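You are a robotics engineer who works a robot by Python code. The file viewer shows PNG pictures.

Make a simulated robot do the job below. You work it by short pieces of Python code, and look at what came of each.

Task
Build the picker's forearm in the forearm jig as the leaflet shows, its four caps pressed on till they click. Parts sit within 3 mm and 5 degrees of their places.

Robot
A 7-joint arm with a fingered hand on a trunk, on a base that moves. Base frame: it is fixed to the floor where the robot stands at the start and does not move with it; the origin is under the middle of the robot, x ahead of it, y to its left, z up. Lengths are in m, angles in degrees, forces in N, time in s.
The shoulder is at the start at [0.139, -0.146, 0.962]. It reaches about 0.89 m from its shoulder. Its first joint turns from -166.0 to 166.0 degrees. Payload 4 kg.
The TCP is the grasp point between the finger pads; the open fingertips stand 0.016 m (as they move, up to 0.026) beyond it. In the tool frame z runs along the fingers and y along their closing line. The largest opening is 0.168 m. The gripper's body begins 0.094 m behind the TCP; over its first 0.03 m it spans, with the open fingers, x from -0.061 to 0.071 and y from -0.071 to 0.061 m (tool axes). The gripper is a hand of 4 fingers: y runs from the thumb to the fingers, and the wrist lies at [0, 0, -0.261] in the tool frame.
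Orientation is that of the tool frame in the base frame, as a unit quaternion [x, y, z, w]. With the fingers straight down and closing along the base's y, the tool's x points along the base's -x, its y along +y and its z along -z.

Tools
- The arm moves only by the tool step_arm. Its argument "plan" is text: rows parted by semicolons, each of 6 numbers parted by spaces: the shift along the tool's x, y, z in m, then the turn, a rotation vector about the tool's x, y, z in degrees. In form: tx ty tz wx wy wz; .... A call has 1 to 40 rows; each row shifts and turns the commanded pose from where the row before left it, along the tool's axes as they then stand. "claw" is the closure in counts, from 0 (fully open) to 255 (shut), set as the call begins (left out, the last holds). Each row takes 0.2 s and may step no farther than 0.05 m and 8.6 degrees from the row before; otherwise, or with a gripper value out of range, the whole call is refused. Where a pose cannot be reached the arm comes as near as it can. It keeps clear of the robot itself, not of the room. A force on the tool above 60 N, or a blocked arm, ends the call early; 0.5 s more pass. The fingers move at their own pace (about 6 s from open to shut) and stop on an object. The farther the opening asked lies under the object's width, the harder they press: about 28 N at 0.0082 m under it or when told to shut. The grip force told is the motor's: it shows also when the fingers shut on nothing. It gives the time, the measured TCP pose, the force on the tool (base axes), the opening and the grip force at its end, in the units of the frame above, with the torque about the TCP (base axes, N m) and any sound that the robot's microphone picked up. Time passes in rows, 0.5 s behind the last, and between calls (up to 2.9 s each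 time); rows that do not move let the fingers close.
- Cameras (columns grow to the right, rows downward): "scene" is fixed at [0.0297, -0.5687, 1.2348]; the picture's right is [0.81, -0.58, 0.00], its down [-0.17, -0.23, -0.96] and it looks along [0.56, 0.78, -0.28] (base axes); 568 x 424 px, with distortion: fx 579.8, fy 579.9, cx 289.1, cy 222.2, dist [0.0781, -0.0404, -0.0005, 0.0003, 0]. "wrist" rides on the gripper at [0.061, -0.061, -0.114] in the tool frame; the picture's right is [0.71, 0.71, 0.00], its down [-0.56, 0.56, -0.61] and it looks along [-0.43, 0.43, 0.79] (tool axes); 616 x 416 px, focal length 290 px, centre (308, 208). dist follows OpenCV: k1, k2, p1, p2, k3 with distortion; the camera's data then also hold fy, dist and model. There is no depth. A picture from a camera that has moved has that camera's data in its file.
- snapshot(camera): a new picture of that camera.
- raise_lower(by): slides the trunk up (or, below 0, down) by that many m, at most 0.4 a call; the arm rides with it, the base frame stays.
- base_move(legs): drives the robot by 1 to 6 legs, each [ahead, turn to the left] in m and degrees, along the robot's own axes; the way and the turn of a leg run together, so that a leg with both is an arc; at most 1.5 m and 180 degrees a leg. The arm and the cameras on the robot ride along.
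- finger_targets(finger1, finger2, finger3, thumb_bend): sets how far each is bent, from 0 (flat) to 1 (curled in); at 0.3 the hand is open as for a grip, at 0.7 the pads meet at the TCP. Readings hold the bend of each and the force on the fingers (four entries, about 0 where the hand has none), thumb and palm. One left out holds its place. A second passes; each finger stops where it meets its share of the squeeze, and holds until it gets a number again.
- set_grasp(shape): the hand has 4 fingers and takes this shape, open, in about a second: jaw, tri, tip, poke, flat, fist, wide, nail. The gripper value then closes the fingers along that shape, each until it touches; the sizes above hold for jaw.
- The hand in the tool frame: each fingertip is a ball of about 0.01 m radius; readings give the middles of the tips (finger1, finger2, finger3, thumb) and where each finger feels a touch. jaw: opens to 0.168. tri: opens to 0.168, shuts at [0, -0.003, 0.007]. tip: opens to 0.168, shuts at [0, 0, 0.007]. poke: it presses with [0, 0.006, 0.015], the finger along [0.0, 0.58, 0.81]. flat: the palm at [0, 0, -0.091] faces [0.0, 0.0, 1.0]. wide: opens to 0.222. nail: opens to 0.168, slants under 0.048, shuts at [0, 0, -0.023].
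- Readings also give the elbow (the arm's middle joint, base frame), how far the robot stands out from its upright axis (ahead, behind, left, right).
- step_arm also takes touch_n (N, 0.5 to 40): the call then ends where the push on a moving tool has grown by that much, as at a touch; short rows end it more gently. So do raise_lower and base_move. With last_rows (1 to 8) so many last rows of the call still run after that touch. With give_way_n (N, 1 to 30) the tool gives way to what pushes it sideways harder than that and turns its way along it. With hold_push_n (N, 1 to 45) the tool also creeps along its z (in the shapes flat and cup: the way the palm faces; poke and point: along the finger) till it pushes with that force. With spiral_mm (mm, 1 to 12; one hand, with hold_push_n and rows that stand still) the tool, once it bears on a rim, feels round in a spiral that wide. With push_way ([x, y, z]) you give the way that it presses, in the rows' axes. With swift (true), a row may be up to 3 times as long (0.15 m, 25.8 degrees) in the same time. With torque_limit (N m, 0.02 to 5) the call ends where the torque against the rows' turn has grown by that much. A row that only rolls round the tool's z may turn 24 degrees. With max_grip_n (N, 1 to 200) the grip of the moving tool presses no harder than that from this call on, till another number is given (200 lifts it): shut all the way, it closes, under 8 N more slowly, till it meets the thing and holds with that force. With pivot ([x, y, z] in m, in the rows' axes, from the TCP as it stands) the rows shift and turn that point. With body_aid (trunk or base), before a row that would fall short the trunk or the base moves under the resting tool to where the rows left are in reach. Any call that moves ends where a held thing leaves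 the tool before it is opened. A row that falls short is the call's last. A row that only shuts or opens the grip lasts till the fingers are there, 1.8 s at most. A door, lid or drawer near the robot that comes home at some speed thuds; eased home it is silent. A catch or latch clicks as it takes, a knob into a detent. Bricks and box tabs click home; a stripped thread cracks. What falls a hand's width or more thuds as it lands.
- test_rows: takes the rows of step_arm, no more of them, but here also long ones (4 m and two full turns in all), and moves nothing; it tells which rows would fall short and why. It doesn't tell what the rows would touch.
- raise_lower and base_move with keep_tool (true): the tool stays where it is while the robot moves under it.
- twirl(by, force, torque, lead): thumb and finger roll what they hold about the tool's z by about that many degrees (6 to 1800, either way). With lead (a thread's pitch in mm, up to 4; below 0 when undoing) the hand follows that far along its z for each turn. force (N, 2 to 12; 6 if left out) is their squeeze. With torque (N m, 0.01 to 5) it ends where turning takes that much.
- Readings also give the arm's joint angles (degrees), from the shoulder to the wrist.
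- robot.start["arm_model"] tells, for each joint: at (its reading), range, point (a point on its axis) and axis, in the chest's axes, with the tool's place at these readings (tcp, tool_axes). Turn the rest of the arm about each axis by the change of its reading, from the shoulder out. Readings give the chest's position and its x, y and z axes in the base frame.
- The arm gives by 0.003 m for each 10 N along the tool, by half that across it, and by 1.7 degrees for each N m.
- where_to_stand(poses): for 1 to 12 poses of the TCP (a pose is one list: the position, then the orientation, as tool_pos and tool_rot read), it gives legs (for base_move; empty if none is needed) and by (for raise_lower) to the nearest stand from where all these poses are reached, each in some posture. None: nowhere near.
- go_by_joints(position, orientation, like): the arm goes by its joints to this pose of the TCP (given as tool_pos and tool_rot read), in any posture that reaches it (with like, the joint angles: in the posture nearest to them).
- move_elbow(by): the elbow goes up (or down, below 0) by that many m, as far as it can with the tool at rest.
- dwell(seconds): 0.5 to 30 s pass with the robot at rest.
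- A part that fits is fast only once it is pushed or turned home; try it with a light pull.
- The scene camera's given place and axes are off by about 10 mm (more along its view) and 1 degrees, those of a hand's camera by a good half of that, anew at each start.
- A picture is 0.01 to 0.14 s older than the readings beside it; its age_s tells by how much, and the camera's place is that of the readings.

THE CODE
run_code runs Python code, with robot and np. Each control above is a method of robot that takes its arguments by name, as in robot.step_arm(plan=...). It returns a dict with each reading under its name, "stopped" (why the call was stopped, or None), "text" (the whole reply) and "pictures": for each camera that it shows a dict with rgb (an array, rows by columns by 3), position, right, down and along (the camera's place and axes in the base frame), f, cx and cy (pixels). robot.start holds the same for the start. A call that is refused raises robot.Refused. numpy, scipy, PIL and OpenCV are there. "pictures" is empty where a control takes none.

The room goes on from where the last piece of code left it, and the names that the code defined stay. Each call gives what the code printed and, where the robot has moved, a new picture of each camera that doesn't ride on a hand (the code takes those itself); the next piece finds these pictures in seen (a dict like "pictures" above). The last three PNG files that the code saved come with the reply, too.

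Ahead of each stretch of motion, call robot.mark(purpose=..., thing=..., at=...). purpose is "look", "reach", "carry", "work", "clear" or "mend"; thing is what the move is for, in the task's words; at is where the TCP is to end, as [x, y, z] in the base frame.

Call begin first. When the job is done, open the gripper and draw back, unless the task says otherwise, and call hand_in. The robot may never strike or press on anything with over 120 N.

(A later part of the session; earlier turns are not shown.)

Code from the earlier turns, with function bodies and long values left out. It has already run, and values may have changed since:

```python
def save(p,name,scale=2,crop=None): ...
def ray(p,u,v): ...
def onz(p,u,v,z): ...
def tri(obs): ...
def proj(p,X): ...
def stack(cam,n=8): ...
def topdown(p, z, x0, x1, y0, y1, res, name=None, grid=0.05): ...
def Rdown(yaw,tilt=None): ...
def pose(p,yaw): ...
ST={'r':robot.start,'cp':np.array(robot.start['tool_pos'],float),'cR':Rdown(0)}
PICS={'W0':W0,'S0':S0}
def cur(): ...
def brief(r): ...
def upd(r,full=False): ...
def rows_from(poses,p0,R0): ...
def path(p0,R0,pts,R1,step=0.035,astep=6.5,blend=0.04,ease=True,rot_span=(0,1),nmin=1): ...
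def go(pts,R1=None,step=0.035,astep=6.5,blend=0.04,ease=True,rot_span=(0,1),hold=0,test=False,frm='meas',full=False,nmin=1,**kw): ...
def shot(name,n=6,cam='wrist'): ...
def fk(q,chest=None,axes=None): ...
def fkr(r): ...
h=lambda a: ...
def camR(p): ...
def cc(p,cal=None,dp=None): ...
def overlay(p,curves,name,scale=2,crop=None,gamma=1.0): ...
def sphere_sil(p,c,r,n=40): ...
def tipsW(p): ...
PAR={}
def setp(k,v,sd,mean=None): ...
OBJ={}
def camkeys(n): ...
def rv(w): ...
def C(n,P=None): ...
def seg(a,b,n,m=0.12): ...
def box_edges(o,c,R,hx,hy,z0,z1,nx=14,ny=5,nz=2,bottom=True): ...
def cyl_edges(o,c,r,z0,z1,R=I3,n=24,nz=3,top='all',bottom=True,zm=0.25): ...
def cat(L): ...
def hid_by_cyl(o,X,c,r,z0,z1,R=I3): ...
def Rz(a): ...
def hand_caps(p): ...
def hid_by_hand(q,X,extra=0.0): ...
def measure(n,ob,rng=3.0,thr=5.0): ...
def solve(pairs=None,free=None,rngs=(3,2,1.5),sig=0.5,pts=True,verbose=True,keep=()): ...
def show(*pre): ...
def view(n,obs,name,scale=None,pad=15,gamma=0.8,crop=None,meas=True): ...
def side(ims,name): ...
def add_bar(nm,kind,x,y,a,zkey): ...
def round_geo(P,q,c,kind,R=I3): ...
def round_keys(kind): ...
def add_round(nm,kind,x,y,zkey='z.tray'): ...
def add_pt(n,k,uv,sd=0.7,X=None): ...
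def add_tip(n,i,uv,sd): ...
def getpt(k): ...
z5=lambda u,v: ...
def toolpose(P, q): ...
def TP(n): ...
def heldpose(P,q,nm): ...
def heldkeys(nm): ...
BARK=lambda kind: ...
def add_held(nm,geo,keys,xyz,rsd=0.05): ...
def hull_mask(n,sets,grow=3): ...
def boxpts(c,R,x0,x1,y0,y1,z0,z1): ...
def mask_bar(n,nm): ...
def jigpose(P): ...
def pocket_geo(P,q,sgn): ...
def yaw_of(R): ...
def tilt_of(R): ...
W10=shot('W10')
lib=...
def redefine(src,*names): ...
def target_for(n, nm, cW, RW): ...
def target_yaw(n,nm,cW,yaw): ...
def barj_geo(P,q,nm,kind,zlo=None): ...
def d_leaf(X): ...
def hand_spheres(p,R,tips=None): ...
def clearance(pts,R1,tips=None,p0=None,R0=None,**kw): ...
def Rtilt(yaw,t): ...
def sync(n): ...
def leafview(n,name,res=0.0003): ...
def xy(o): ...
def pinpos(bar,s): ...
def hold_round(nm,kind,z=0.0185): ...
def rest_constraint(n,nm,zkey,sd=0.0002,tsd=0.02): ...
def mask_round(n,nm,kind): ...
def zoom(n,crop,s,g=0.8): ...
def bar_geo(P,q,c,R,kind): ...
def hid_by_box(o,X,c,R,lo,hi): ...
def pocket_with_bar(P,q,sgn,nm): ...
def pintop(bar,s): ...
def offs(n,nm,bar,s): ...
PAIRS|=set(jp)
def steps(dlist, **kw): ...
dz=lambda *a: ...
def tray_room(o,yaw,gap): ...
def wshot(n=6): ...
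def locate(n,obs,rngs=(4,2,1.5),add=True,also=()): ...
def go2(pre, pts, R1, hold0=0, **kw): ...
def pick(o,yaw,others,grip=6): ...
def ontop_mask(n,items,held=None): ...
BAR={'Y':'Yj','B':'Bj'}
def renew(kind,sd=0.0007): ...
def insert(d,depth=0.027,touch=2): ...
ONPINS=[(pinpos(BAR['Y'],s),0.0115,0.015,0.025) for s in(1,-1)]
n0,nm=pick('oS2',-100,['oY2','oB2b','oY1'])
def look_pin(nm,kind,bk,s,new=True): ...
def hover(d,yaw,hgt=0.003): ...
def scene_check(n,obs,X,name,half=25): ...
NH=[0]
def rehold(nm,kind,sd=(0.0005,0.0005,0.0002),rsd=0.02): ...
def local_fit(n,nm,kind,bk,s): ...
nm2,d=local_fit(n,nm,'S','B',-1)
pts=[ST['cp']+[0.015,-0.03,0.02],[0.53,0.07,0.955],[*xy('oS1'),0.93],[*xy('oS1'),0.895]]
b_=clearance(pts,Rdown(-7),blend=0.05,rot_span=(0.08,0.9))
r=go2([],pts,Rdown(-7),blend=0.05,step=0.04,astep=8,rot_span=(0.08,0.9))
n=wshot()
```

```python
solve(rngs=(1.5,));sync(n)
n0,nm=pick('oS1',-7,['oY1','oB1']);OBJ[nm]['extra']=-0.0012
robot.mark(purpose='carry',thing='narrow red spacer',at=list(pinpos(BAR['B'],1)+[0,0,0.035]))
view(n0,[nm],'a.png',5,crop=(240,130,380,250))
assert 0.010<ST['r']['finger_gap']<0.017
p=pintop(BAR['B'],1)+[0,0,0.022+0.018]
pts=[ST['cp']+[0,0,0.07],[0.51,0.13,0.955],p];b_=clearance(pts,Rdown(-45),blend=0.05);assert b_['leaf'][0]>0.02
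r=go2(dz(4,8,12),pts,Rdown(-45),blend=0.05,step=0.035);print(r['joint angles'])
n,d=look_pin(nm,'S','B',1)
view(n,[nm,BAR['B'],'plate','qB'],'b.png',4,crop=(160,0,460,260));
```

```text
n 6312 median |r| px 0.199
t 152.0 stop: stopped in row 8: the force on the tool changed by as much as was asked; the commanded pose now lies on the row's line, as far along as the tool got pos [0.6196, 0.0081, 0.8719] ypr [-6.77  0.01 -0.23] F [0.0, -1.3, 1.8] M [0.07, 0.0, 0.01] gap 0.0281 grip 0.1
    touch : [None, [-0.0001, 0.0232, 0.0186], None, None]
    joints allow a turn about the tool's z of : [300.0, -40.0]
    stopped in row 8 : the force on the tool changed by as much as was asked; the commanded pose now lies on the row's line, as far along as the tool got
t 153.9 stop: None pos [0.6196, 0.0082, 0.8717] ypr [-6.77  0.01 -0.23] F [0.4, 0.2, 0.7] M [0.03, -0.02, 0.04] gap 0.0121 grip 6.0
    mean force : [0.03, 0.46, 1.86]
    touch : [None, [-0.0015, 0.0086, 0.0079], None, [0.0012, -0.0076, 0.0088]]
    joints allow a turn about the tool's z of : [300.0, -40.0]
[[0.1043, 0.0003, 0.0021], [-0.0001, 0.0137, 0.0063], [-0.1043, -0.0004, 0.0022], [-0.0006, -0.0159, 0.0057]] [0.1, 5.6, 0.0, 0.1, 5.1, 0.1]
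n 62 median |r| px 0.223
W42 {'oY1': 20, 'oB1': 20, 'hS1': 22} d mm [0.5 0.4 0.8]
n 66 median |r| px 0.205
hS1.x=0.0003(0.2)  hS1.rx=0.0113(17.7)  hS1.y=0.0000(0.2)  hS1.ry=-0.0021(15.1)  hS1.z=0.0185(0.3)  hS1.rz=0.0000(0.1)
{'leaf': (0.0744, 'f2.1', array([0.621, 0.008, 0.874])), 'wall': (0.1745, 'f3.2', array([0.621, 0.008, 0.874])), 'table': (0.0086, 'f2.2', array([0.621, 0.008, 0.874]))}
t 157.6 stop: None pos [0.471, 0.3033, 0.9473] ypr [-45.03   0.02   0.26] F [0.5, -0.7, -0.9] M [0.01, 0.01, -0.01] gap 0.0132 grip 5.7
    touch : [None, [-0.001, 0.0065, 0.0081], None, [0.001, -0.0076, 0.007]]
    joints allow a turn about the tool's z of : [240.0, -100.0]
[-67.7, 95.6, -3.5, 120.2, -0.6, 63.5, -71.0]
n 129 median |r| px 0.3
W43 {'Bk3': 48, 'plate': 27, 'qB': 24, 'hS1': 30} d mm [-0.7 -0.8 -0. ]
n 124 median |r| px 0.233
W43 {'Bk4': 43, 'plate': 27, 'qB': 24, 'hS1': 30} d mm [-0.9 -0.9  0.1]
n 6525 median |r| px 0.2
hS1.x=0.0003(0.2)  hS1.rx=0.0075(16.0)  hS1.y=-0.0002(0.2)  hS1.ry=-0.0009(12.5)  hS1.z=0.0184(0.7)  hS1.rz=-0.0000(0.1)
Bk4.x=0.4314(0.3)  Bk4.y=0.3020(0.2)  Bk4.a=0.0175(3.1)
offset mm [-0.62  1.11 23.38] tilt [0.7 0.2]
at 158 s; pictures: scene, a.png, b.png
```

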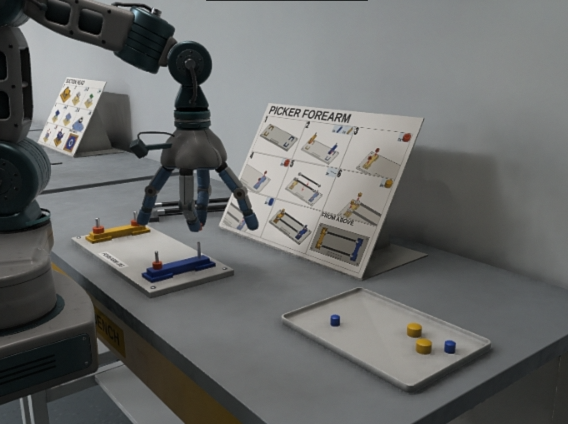

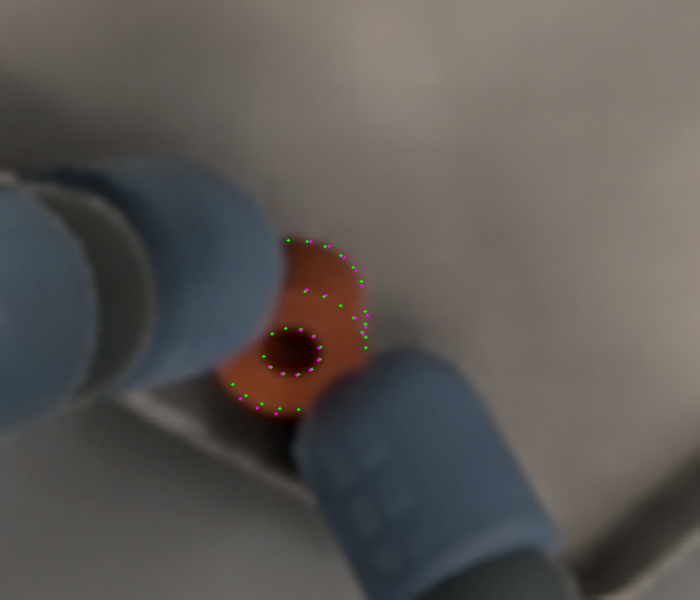

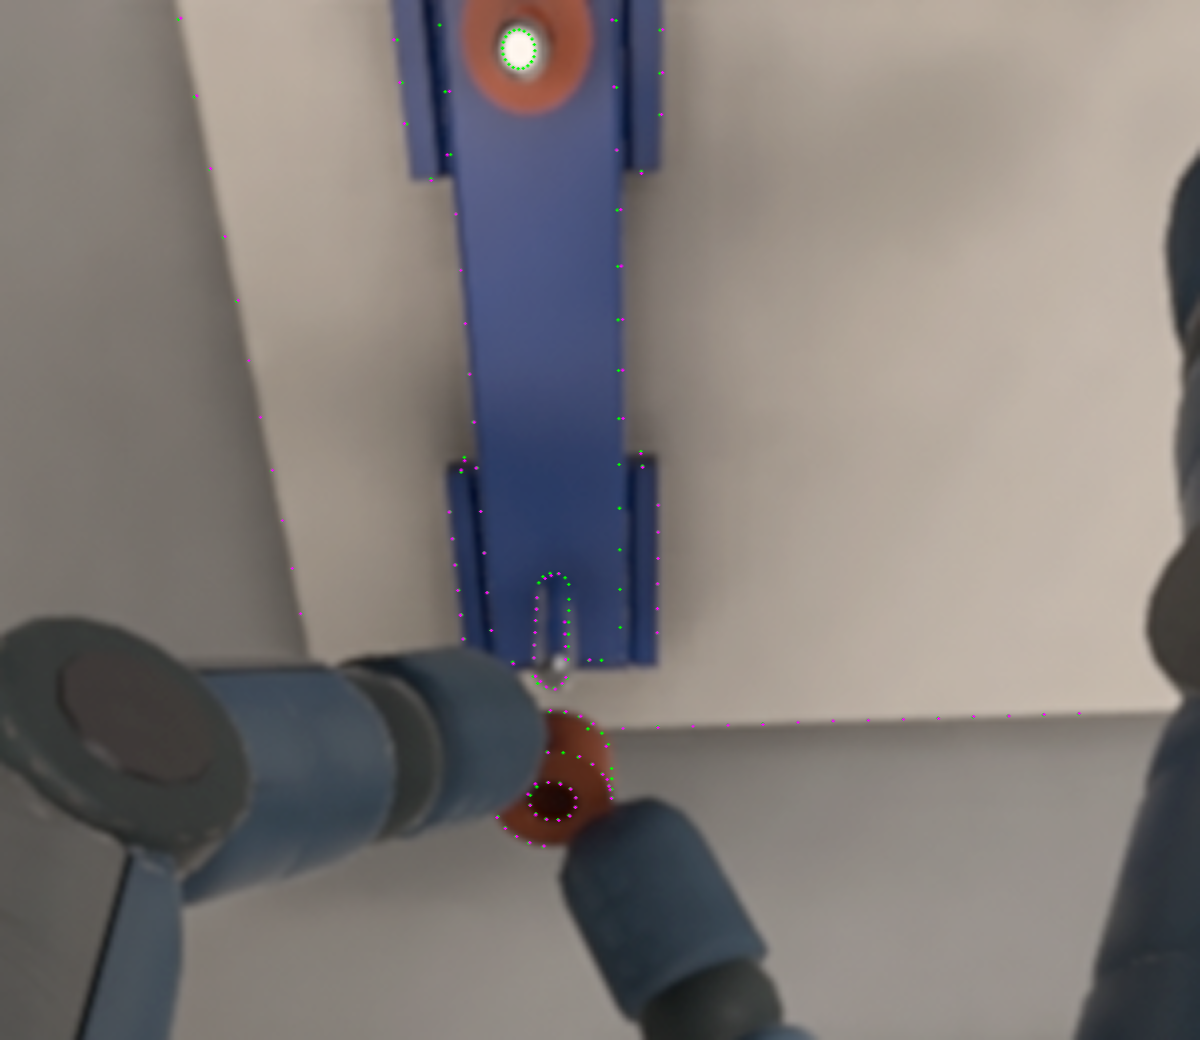

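```python
setp('pin.rB',0.003,0.00001);b=BAR['B'];PAR[b+'.a']=0.024
locate(n,[b,'plate','qB',nm],also=(b+'.',),rngs=(1.5,1.5));show(b+'.');d=offs(n,nm,b,1);sync(n)
hover(d,-45)
n1=n;n,d=look_pin(nm,'S','B',1,new=False)
nm2,d=local_fit(n,nm,'S','B',1)
side([view(n1,[nm,b],None,8,crop=(270,130,330,220),gamma=0.6),view(n,[nm2,b],None,8,crop=(270,130,330,220),gamma=0.6)],'a.png')
```

```text
n 126 median |r| px 0.2
W43 {'Bk4': 44, 'plate': 27, 'qB': 24, 'hS1': 31} d mm [-0.9 -0.7  0.1]
Bk4.x=0.4314(0.2)  Bk4.y=0.3020(0.1)  Bk4.a=0.0242(2.9)
offset mm [-0.6   0.8  23.35] tilt [0.7 0.2]
t 158.9 stop: None pos [0.4723, 0.3027, 0.9272] ypr [-44.92  -0.3    0.12] F [-0.1, -0.4, -0.3] M [-0.01, 0.01, -0.01] gap 0.0132 grip 5.6
    touch : [None, [-0.001, 0.007, 0.0079], None, [0.0004, -0.0079, 0.0069]]
    joints allow a turn about the tool's z of : [240.0, -100.0]
[-67.8, 95.9, -1.9, 122.9, -0.5, 58.8, -71.3]
n 111 median |r| px 0.258
W44 {'Bk4': 33, 'plate': 25, 'qB': 22, 'hS1': 31} d mm [-0.3  0.7 -0.1]
n 110 median |r| px 0.224
W44 {'Bk4': 33, 'plate': 25, 'qB': 22, 'hS1': 30} d mm [-0.4  0.8  0. ]
n 6617 median |r| px 0.201
hS1.x=0.0003(0.2)  hS1.rx=0.0035(14.3)  hS1.y=-0.0003(0.2)  hS1.ry=-0.0063(10.5)  hS1.z=0.0184(0.7)  hS1.rz=-0.0000(0.1)
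Bk4.x=0.4314(0.3)  Bk4.y=0.3019(0.2)  Bk4.a=0.0241(2.3)
offset mm [-0.21 -0.51  2.74] tilt [ 0.5 -0.5]
n 111 median |r| px 0.211
hS_2.x=0.0003(0.2)  hS_2.rx=-0.0003(16.1)  hS_2.y=-0.0003(0.2)  hS_2.ry=-0.0066(13.3)  hS_2.z=0.0184(0.2)  hS_2.rz=-0.0000(0.1)
offset mm [-0.27 -0.53  2.75] tilt [ 0.3 -0.5]
at 159 s; pictures: scene, a.png
```

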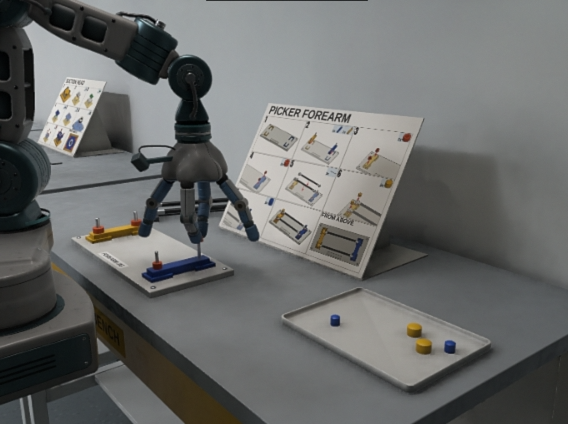

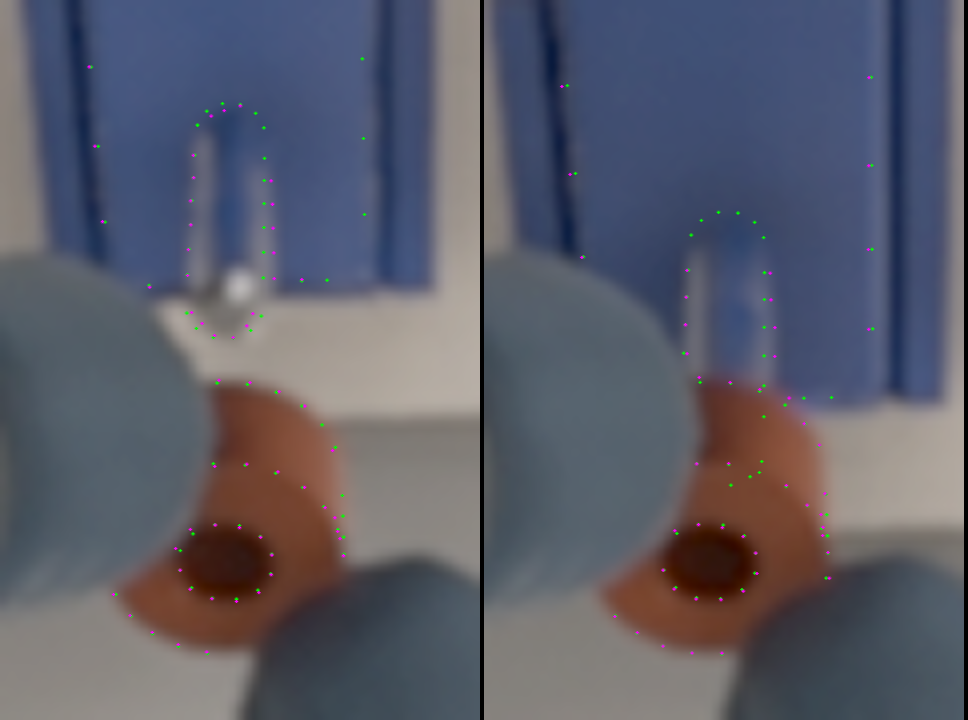

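```python
d=d+[0,-0.00035,0]
dep=insert(d)
n=wshot();view(n,[nm2],'b.png',5,crop=(220,100,420,260),gamma=0.6)
save(W10,'a.png',8,(205,245,345,360))
```

```text
t 161.6 stop: None pos [0.4722, 0.302, 0.8973] ypr [-44.92  -0.3    0.12] F [-0.3, -1.3, -0.2] M [0.0, 0.03, -0.01] gap 0.0132 grip 5.4
    touch : [None, [-0.0007, 0.0068, 0.0086], None, [0.0011, -0.0075, 0.006]]
    joints allow a turn about the tool's z of : [240.0, -100.0]
depth on pin mm 27.0
at 162 s; pictures: scene, b.png, a.png
```

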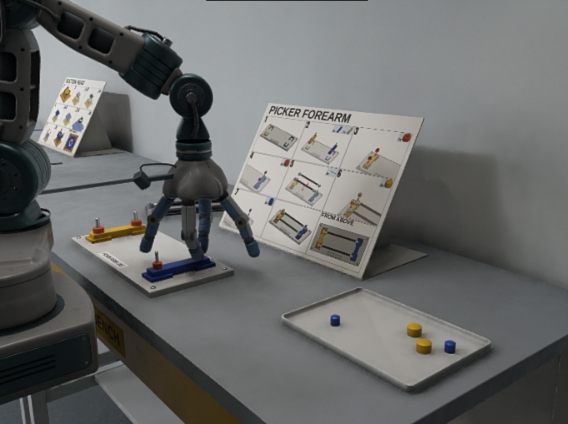

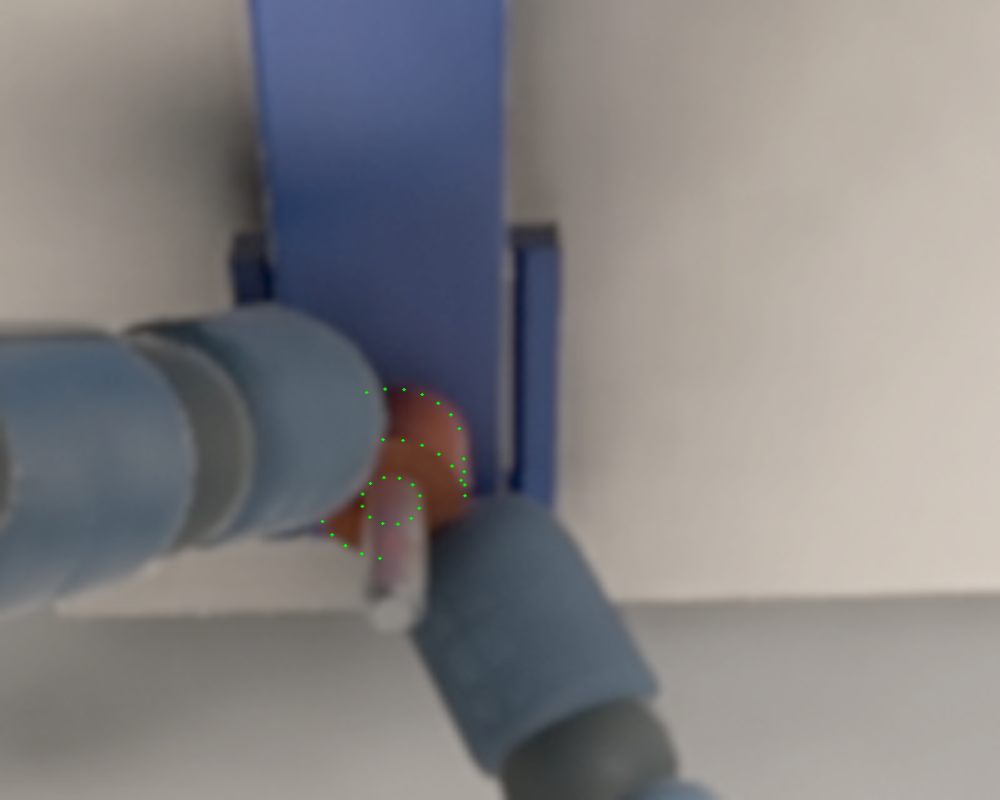

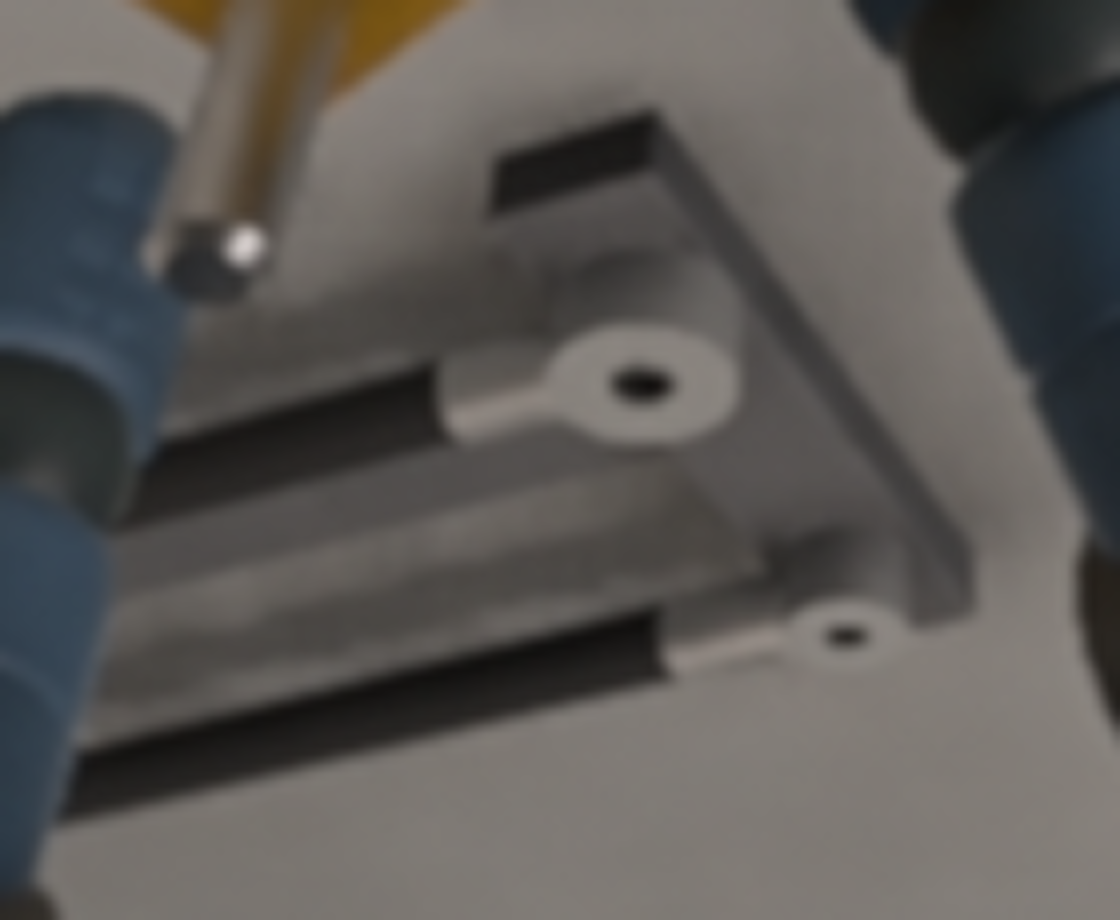

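```python
z8=lambda u,v:(205+(u+.5)/8-.5,245+(v+.5)/8-.5)
print(tri([(C('W10'),*z8(641,384)),(C('W28'),190+1160/5-.4,10+1112/5-.4),(C('S29'),115+594/16-.5,195+246/16-.5)]))
e1=onz(C('W10'),*z8(641,384),0.872);e2=onz(C('W10'),*z8(846,636),0.872);print(e1,e2)
ONPINS.append((pinpos(BAR['B'],1),0.0085,0.015,0.025))
ur=np.array([np.cos(np.radians(-19)),np.sin(np.radians(-19)),0]);m1=e1+0.13*ur;m2=e2+0.13*ur;print(m1,m2)
robot.mark(purpose='clear',thing='narrow red spacer',at=list(ST['cp']+[0,0,0.05]))
r=steps(dz(0,0,0,3,8,13,16,12),claw=205)
robot.mark(purpose='reach',thing='rod',at=list(m1))
upd(robot.set_grasp(shape='jaw'))
pts=[[0.48,0.36,0.965],[0.53,0.60,0.96],[m1[0],m1[1],0.935]]
b_=clearance(pts,Rdown(26),blend=0.08,rot_span=(0.05,0.95))
tj=lambda r_:[[r_,0,0.007],[0,r_,0.007],[-r_,0,0.007],[0,-r_,0.007]]
clearance([[m1[0],m1[1],0.872]],Rdown(26),tips=tj(0.03),p0=np.array(pts[-1]),R0=Rdown(26));assert b_['leaf'][0]>0.005
r=go2([],pts,Rdown(26),blend=0.08,step=0.03,rot_span=(0.05,0.95),claw=190);print(r['joint angles'],r['fingertips'])
n=wshot();save(PICS[n],'a.png');topdown(C(n),0.865,0.48,0.88,0.5,0.8,0.0004,'b.png',0.05);
```

```text
(array([0.5476, 0.6692, 0.8722]), [0.0006, 0.0002, 0.0009])
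[0.5486 0.6697 0.872 ] [0.5701 0.7303 0.872 ]
[0.6715 0.6273 0.872 ] [0.693  0.6879 0.872 ]
t 164.4 stop: None pos [0.4712, 0.3026, 0.9486] ypr [-44.92  -0.41   0.08] F [0.4, -0.2, -0.4] M [0.01, -0.03, 0.03] gap 0.0348 grip 0.1
    joints allow a turn about the tool's z of : [240.0, -100.0]
t 165.3 stop: None pos [0.4711, 0.3026, 0.9483] ypr [-44.92  -0.41   0.08] F [0.0, -0.1, -0.1] M [-0.03, 0.0, -0.01] gap 0.1676 grip 0.0
{'leaf': (0.01, 'f4.2', array([0.643, 0.622, 0.94 ])), 'wall': (0.1227, 'f3.2', array([0.672, 0.627, 0.935])), 'table': (0.0679, 'f2.2', array([0.672, 0.627, 0.935]))}
{'leaf': (0.0398, 'f4.1', array([0.672, 0.627, 0.932])), 'wall': (0.1507, 'f3.1', array([0.672, 0.627, 0.872])), 'table': (0.0055, 'f1.2', array([0.672, 0.627, 0.872]))}
t 169.0 stop: None pos [0.6724, 0.6276, 0.9326] ypr [26.13  0.48 -0.46] F [-0.1, -0.2, 0.2] M [0.0, 0.0, 0.0] gap 0.044 grip 0.1
    joints allow a turn about the tool's z of : [330.0, -80.0]
[-60.7, 37.1, 42.0, 58.7, 1.2, 79.9, -92.3] [[0.0316, -0.0001, 0.0061], [0.0001, 0.0316, 0.0063], [-0.0308, -0.0007, 0.0067], [-0.0001, -0.0304, 0.0064]]
at 169 s; pictures: scene, a.png, b.png
```

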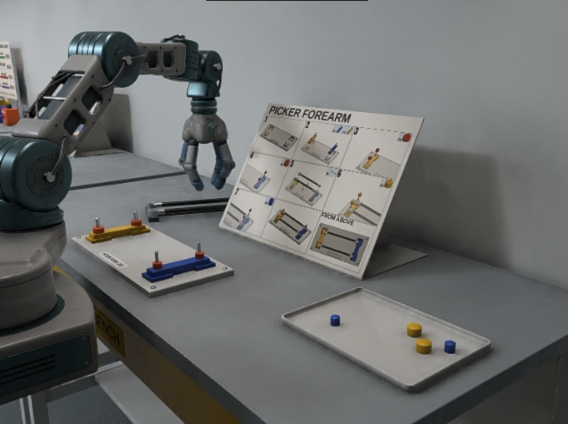

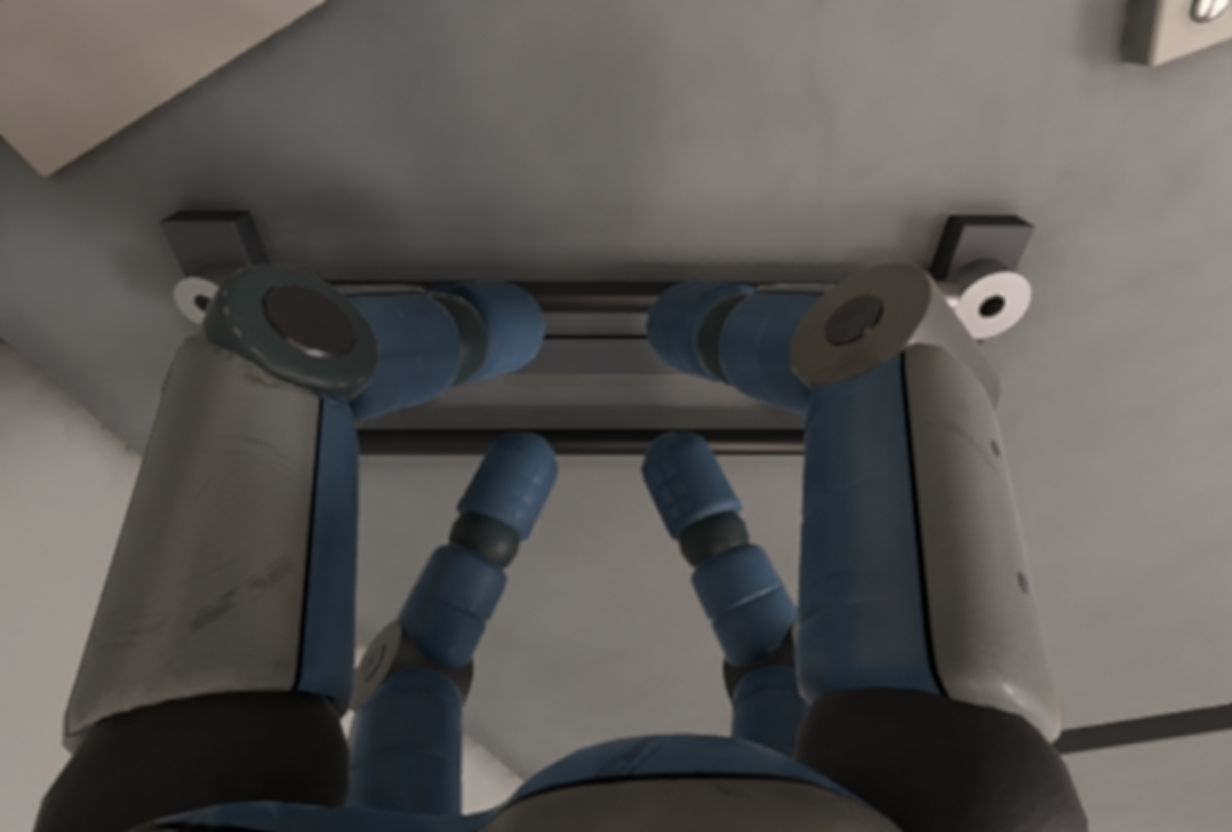

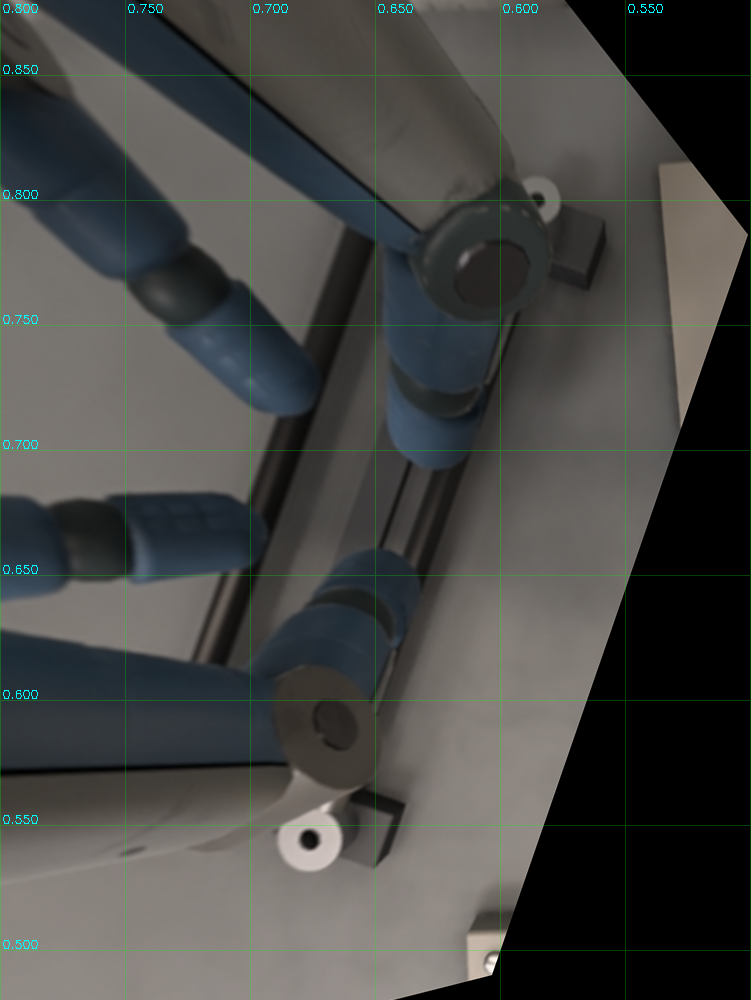

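```python
for k,v,s in[('rod.L',0.26,0.0003),('rod.h',0.012,0.002),('rod.rb',0.012,0.002),('rod.rs',0.009,0.002),('rod.ib',0.0043,0.001),('rod.is',0.0033,0.001),('rod.r',0.006,0.001),('z.rack',0.860,0.003)]: setp(k,v,s)
RODK=['rod.L','rod.h','rod.rb','rod.rs','rod.ib','rod.is','rod.r']
def rod_geo(P,q,c,R,bottom=True):
    o=q['position'];L=[];hh=P['rod.h'];ol=R.T@(o-c)
    for s,ro,ri in((1,P['rod.rb'],P['rod.ib']),(-1,P['rod.rs'],P['rod.is'])):
        e=c+R@np.array([s*P['rod.L']/2,0,0])
        a=cyl_edges(o,e,ro,0,hh,R,n=28,nz=4,bottom=bottom);Xl=(a[0]-e)@R
        lo,hi=sorted([-s*ro*0.6,-s*0.2]);a[2][:]&=~hid_by_box(o,a[0],e,R,[lo,-0.0075,0.001],[hi,0.0075,hh+0.001])
        if not bottom: a[2][56:]=False
        b=cyl_edges(o,e,ri,0,hh,R,n=14,bottom=False);b[2][14:]=False
        if ri*q['f']/np.linalg.norm(o-e)<3.2: b[2][:]=False
        L+=[a,b]
    v=ol[1:]-[0,hh/2];D=np.linalg.norm(v);a0=np.arctan2(v[1],v[0]);hf=np.arccos(P['rod.r']/D)
    for s in(1,-1):
        y,z=P['rod.r']*np.cos(a0+s*hf),hh/2+P['rod.r']*np.sin(a0+s*hf);X,T=seg([-0.103,y,z],[0.100,y,z],30,0);L.append((c+X@R.T,T@R.T,np.ones(30,bool)))
    return cat(L)
def add_rod(nm,x,y,a):
    setp(nm+'.x',x,0.01);setp(nm+'.y',y,0.01);setp(nm+'.a',np.radians(a),0.1)
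    OBJ[nm]={'fn':lambda P,q:rod_geo(P,q,np.array([P[nm+'.x'],P[nm+'.y'],P['z.rack']]),Rz(P[nm+'.a']),False),'keys':[nm+'.x',nm+'.y',nm+'.a','z.rack']+RODK}
add_rod('R1',0.6708,0.627,161);add_rod('R2',0.6925,0.6875,-19)
jp=[(k,o) for k in(n,'W10','W13','W11') for o in('R1','R2')]+[('W28','R1'),('W29','R1')]
solve(jp,free=lambda k:k.startswith(('R1','R2','rod','z.rack')),pts=False,rngs=(4,3,2));PAIRS|=set(jp);solve(rngs=(2,1.5));show('R1','R2','rod','z.',n+'.','w');sync(n);print(ST['cp'])
view(n,['R1','R2'],'a.png',3,crop=(70,90,540,250));view('W10',['R1','R2'],'b.png',8,crop=(205,245,345,360));
```

```text
n 483 median |r| px 0.214
n 7081 median |r| px 0.196
R1.x=0.6707(0.4)  R1.y=0.6263(0.4)  R1.a=2.8011(1.2)
R2.x=0.6921(0.5)  R2.y=0.6866(0.5)  R2.a=-0.3394(1.8)
rod.L=0.2600(0.3)  rod.h=0.0120(0.2)  rod.rb=0.0123(0.1)  rod.rs=0.0091(0.2)  rod.ib=0.0036(0.1)  rod.is=0.0033(1.0)  rod.r=0.0051(0.0)
z.tab=0.8491(0.6)  z.tray=0.8526(0.6)  z.rack=0.8604(0.7)
W46.d0=-0.0004(0.5)  W46.d1=-0.0007(0.4)  W46.d2=-0.0005(0.4)  W46.d3=-0.0005(1.4)  W46.d4=-0.0001(1.3)  W46.d5=0.0008(1.1)
w0=0.0050(0.2)  w1=-0.0042(0.4)  w2=-0.0032(0.5)  w3=-0.0065(0.6)  w4=0.0021(0.7)  w5=0.0046(0.6)
[0.6718 0.6284 0.9319]
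at 169 s; pictures: a.png, b.png
```

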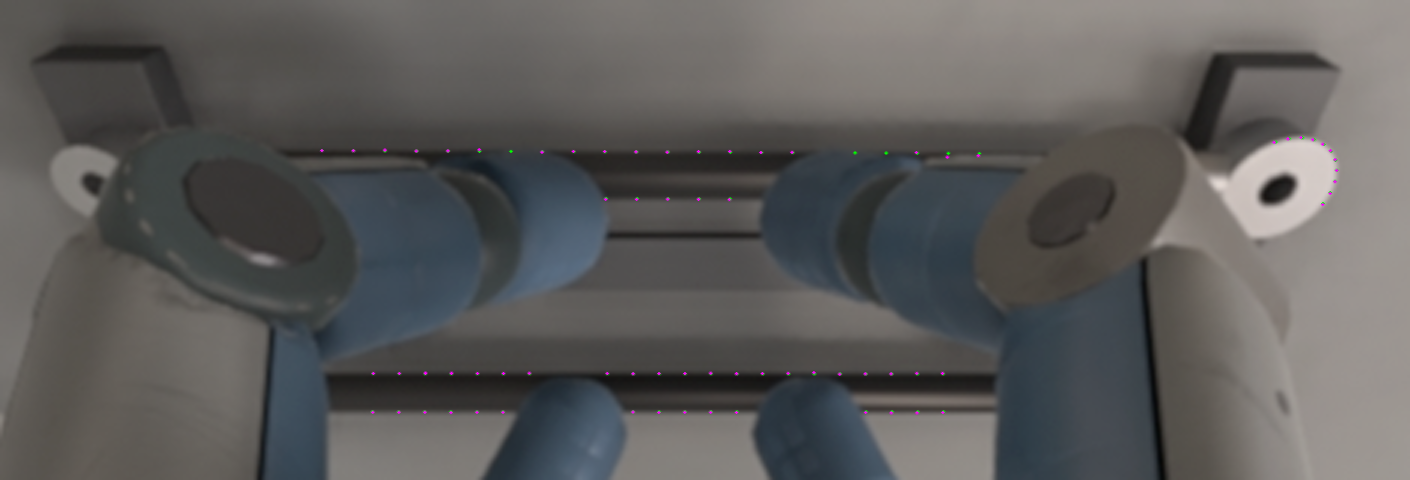

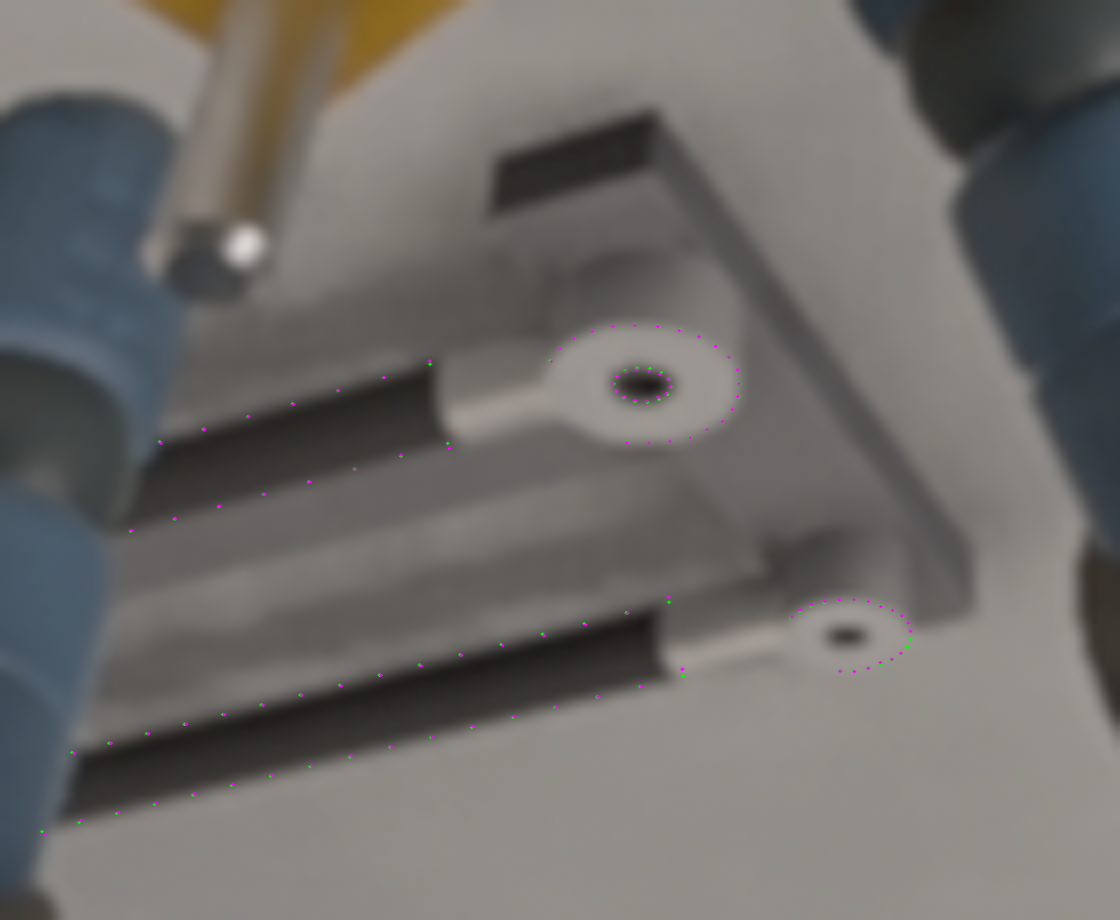

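```python
PAR_bak=dict(PAR)
lib=lib.replace("p['rgb'][:,:,c].astype(float),0.4","255*(p['rgb'][:,:,c]/255.)**GAM,0.4").replace("ss=s[5:-5]","ss=s[5:-5];g=g/(GAM*np.maximum(pr.mean((1,2))/255,0.004)**(1-1/GAM))[:,None]")
redefine(lib,'measure')
for GAM in(2.2,):
    for p in PICS.values(): p.pop('_f',None)
    solve(rngs=(2,1.5));show('bar','k.','rod','J.','pin.r','pin.h','pin.t','w','z.','R1')
sync(n)
ya=np.degrees(PAR['R1.a'])-135;g=np.array([PAR['R1.x'],PAR['R1.y'],PAR['z.rack']+PAR['rod.h']/2+0.0055]);print(g,ya)
r=go([g+[0,0,0.035],g+[0,0,0.018]],Rdown(ya),frm='cmd',step=0.012,blend=0.01)
OBJ['R1']['extra']=-0.002
n=wshot();locate(n,['R1','R2']);sync(n);print(ST['cp']-g,(ST['cR']*Rdown(ya).inv()).as_rotvec(degrees=True))
view(n,['R1','R2'],'a.png',2,crop=(0,0,616,416));
```

```text
n 7107 median |r| px 0.115
bar.l=0.1095(0.1)  bar.w=0.0230(0.0)  bar.h=0.0158(0.1)  bar.p=0.0801(0.1)
k.rL=0.0110(0.0)  k.hL=0.0101(0.1)  k.iL=0.0044(0.0)  k.rS=0.0080(0.0)  k.hS=0.0100(0.1)  k.iS=0.0033(0.0)  k.rY=0.0100(0.0)  k.hY=0.0121(0.1)  k.rB=0.0069(0.0)  k.hB=0.0120(0.1)
rod.L=0.2601(0.3)  rod.h=0.0123(0.2)  rod.rb=0.0120(0.1)  rod.rs=0.0089(0.2)  rod.ib=0.0042(0.1)  rod.is=0.0033(1.0)  rod.r=0.0055(0.0)
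J.x=0.4280(0.2)  J.y=0.4321(0.2)  J.z=0.8604(0.6)  J.a=0.0274(0.7)  J.d=0.2601(0.2)  J.il=0.1110(0.2)  J.iw=0.0253(0.1)  J.t=0.0057(0.1)  J.g=0.0443(0.1)  J.h=0.0074(0.1)  J.hx=0.0794(0.1)  J.hy=0.1795(0.1)
pin.rY=0.0039(0.0)  pin.rB=0.0030(0.0)
pin.hY=0.0442(0.1)  pin.hB=0.0445(0.2)  pin.h=0.0457(0.1)
pin.tY=0.0028(0.0)  pin.tB=0.0018(0.5)
w0=0.0048(0.2)  w1=-0.0041(0.4)  w2=-0.0035(0.5)  w3=-0.0064(0.6)  w4=0.0026(0.7)  w5=0.0045(0.6)
z.tab=0.8488(0.6)  z.tray=0.8526(0.6)  z.rack=0.8605(0.7)
R1.x=0.6704(0.4)  R1.y=0.6262(0.4)  R1.a=2.8019(1.2)
[0.6704 0.6262 0.8721] 25.535700053774292
t 170.6 stop: None pos [0.6707, 0.6259, 0.8911] ypr [25.65  0.   -0.  ] F [0.7, -0.1, -0.3] M [0.01, 0.0, 0.0] gap 0.044 grip 0.0
    joints allow a turn about the tool's z of : [260.0, -80.0]
n 102 median |r| px 0.103
W47 {'R1': 83, 'R2': 19} d mm [ 0.2  0.5 -0.5]
[0.0003 0.0001 0.0181] [-0.0282 -0.0687  0.0016]
at 171 s; pictures: scene, a.png
```

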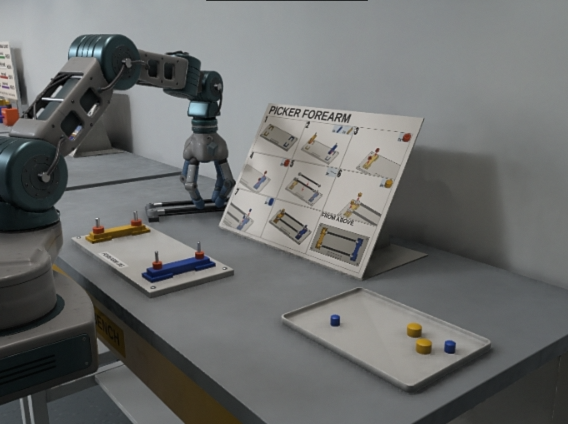

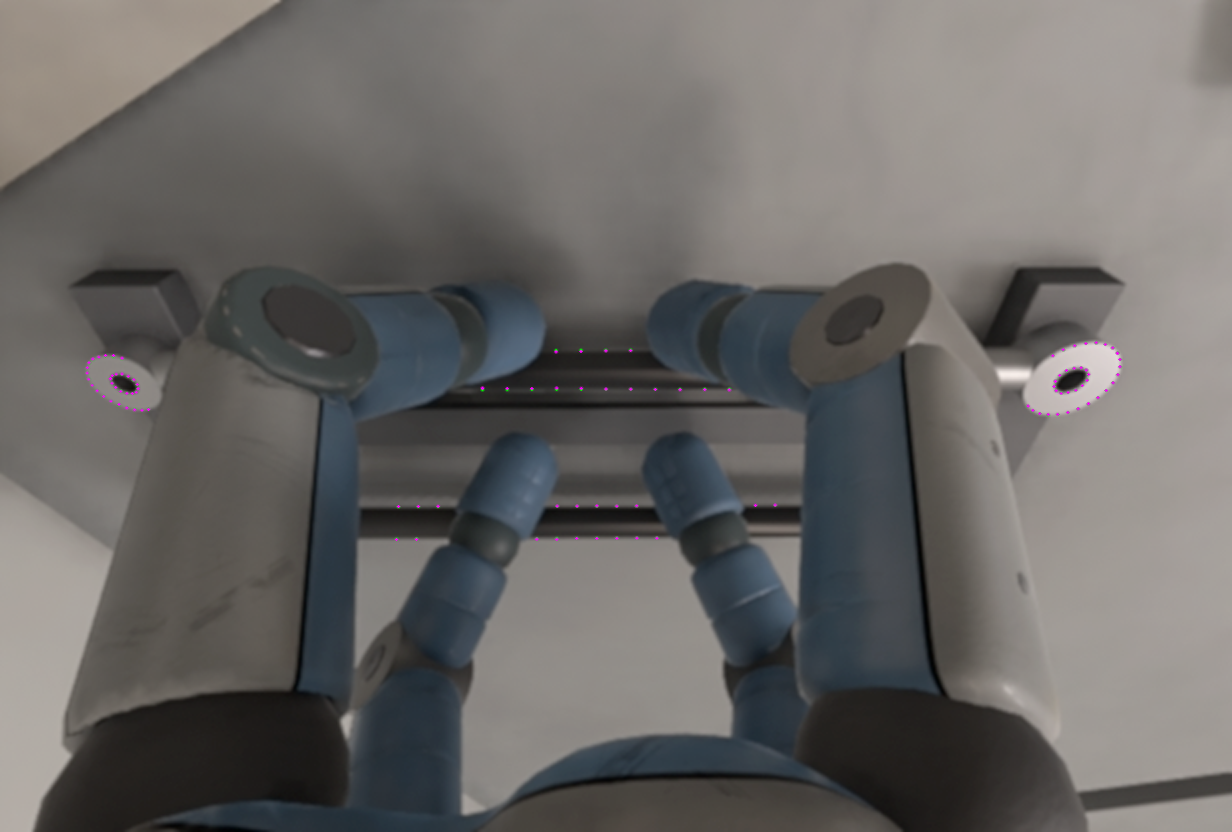

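```python
r=go(g,Rdown(ya),frm='cmd',step=0.006,touch_n=3)
r=go(ST['cp'],frm='cmd',claw=255,max_grip_n=12,hold=2,full=True)
n=wshot();locate(n,['R2']);view(n,['R1','R2'],'a.png',2,crop=(0,0,616,416));
```

```text
t 172.1 stop: None pos [0.6704, 0.6249, 0.8741] ypr [25.43  0.11 -0.03] F [-0.1, -0.4, 0.0] M [-0.01, -0.01, -0.02] gap 0.044 grip 0.1
    joints allow a turn about the tool's z of : [260.0, -80.0]
t: 174.3
tool_pos: [0.6705, 0.6249, 0.8743]
tool_rot: [-0.22, 0.975, 0.0, 0.0]
ft_force: [0.5, 0.3, -0.1]
mean force: [0.09, 0.05, 0.08]
moment: [-0.01, -0.07, -0.03]
finger_gap: 0.0195
grip_force: 12.3
shape: jaw
bend: [0.67, 0.66, 0.66, 0.65]
finger forces: [9.3, 9.9, 10.9, 0.0, 11.3, 0.1]
fingertips: [[0.0189, 0.0004, 0.0053], [-0.0004, 0.0179, 0.0062], [-0.017, -0.0004, 0.0067], [0.0, -0.0171, 0.0064]]
touch: [[0.0134, 0.0047, 0.0035], [0.0055, 0.013, 0.0046], [-0.0132, -0.005, 0.0054], [-0.0048, -0.0134, 0.0053]]
joint angles: [-63.1, 40.5, 44.6, 66.3, 0.0, 69.1, -91.6]
elbow: [0.4134, 0.5071, 1.202]
joints allow a turn about the tool's z of: [260.0, -80.0]
trunk travel left (down, up): [-0.525, 0.065]
robot x, y, heading: [0.0914, 0.2761, 1.7]
stands out: [0.655, 0.255, 0.404, 0.267]
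chest position: [0.0907, 0.2754, 1.0397]
chest axes: [[0.9997, 0.0243, 0.0], [-0.0243, 0.9997, -0.0002], [0.0, 0.0002, 1.0]]
n 18 median |r| px 0.142
W48 {'R2': 18} d mm [-0.2  0.1  0.1]
at 174 s; pictures: scene, a.png
```

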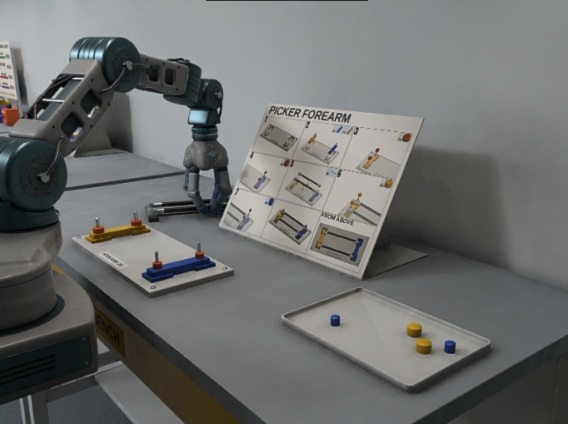

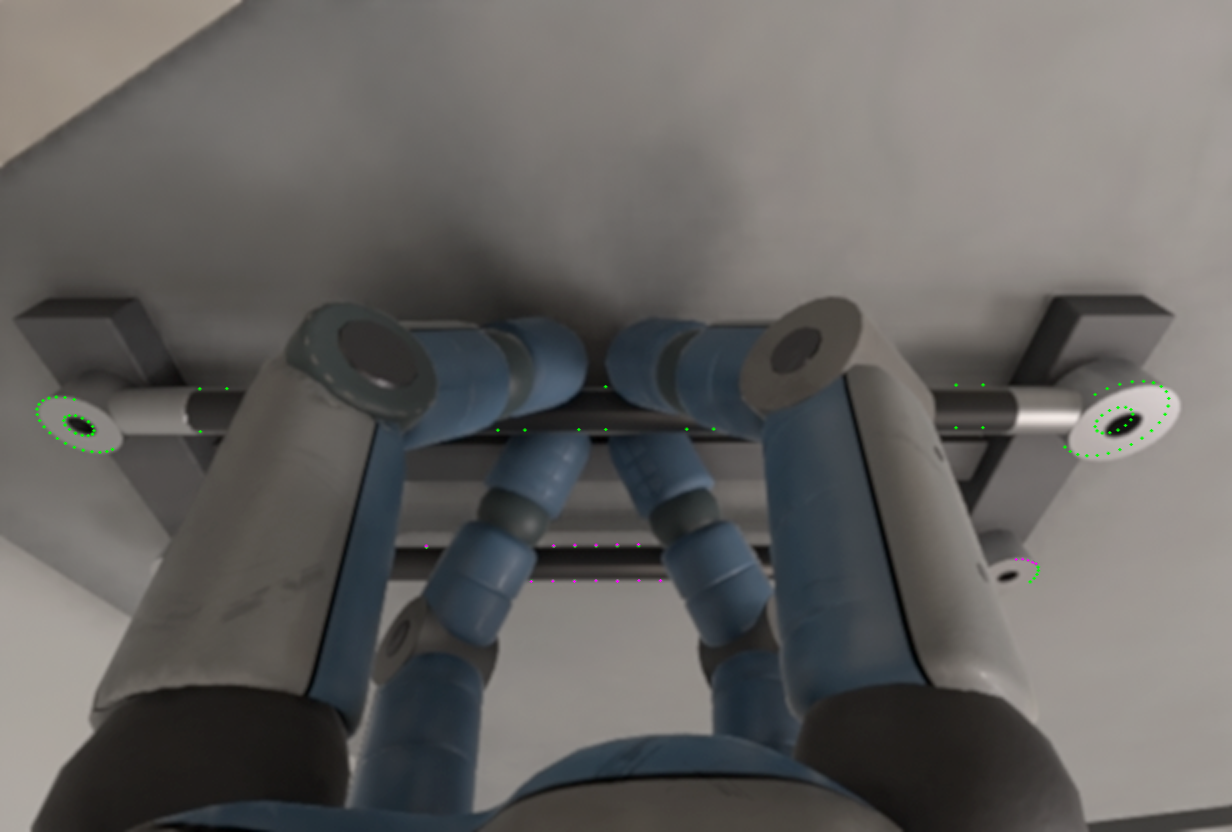

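```python
R135=Rz(np.radians(135))
def hold_rod(nm,like=None):
    add_held(nm,lambda P,q,c,R:rod_geo(P,q,c,R@R135),RODK,[0,0,0.011],0.1);OBJ[nm]['extra']=-0.001
    if like:
        for k in heldkeys(nm): PAR[k]=PAR[k.replace(nm,like)]
def rodpose(n,nm): c,R=heldpose(PAR,C(n),nm);return c,R@R135
def rod_goal(s):
    a,b=pintop(BAR['Y'],s),pintop(BAR['B'],s);return (a+b)/2,Rz(np.arctan2(a[1]-b[1],a[0]-b[0])),np.linalg.norm(a-b)
cg,Rg,Lp=rod_goal(-1);print(cg,yaw_of(Rg),Lp,rod_goal(1)[2])
robot.mark(purpose='carry',thing='rod',at=list(cg+[0,0,-0.009]))
r=steps(dz(3,6,10,12,10));print(r['finger forces'])
n=wshot();hold_rod('hR1')
solve([(n,'hR1')],free=lambda k:k.startswith('hR1.'),pts=False,rngs=(7,5,3,1.5));show('hR1.');sync(n)
c,R=rodpose(n,'hR1');print(c,yaw_of(R),tilt_of(R))
def rodview(n,obs,name,y0=150,y1=260,g=0.8): side([view(n,obs,None,6,crop=(0,y0,120,y1),gamma=g),view(n,obs,None,6,crop=(496,y0,616,y1),gamma=g)],name)
rodview(n,['hR1'],'a.png')
```

```text
[0.3881 0.4309 0.9061] 91.45843406645426 0.26028275744873025 0.259998444285038
t 175.8 stop: None pos [0.6701, 0.624, 0.9128] ypr [25.43  0.   -0.  ] F [-0.3, 0.4, -0.7] M [-0.01, 0.01, -0.01] gap 0.0195 grip 11.6
    touch : [[0.0128, 0.0057, 0.0037], [0.0053, 0.0128, 0.0051], [-0.0124, -0.0051, 0.0047], [-0.0056, -0.013, 0.005]]
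    joints allow a turn about the tool's z of : [330.0, -80.0]
[9.2, 9.5, 11.6, 0.1, 11.7, 0.0]
n 103 median |r| px 0.104
hR1.x=0.0013(0.3)  hR1.rx=0.0070(4.7)  hR1.y=0.0012(0.3)  hR1.ry=0.0095(5.3)  hR1.z=0.0109(0.0)  hR1.rz=-0.0014(2.0)
[0.6693 0.6248 0.9028] 160.3785398007884 [ 0.0614 -0.7218]
at 176 s; pictures: scene, a.png
```

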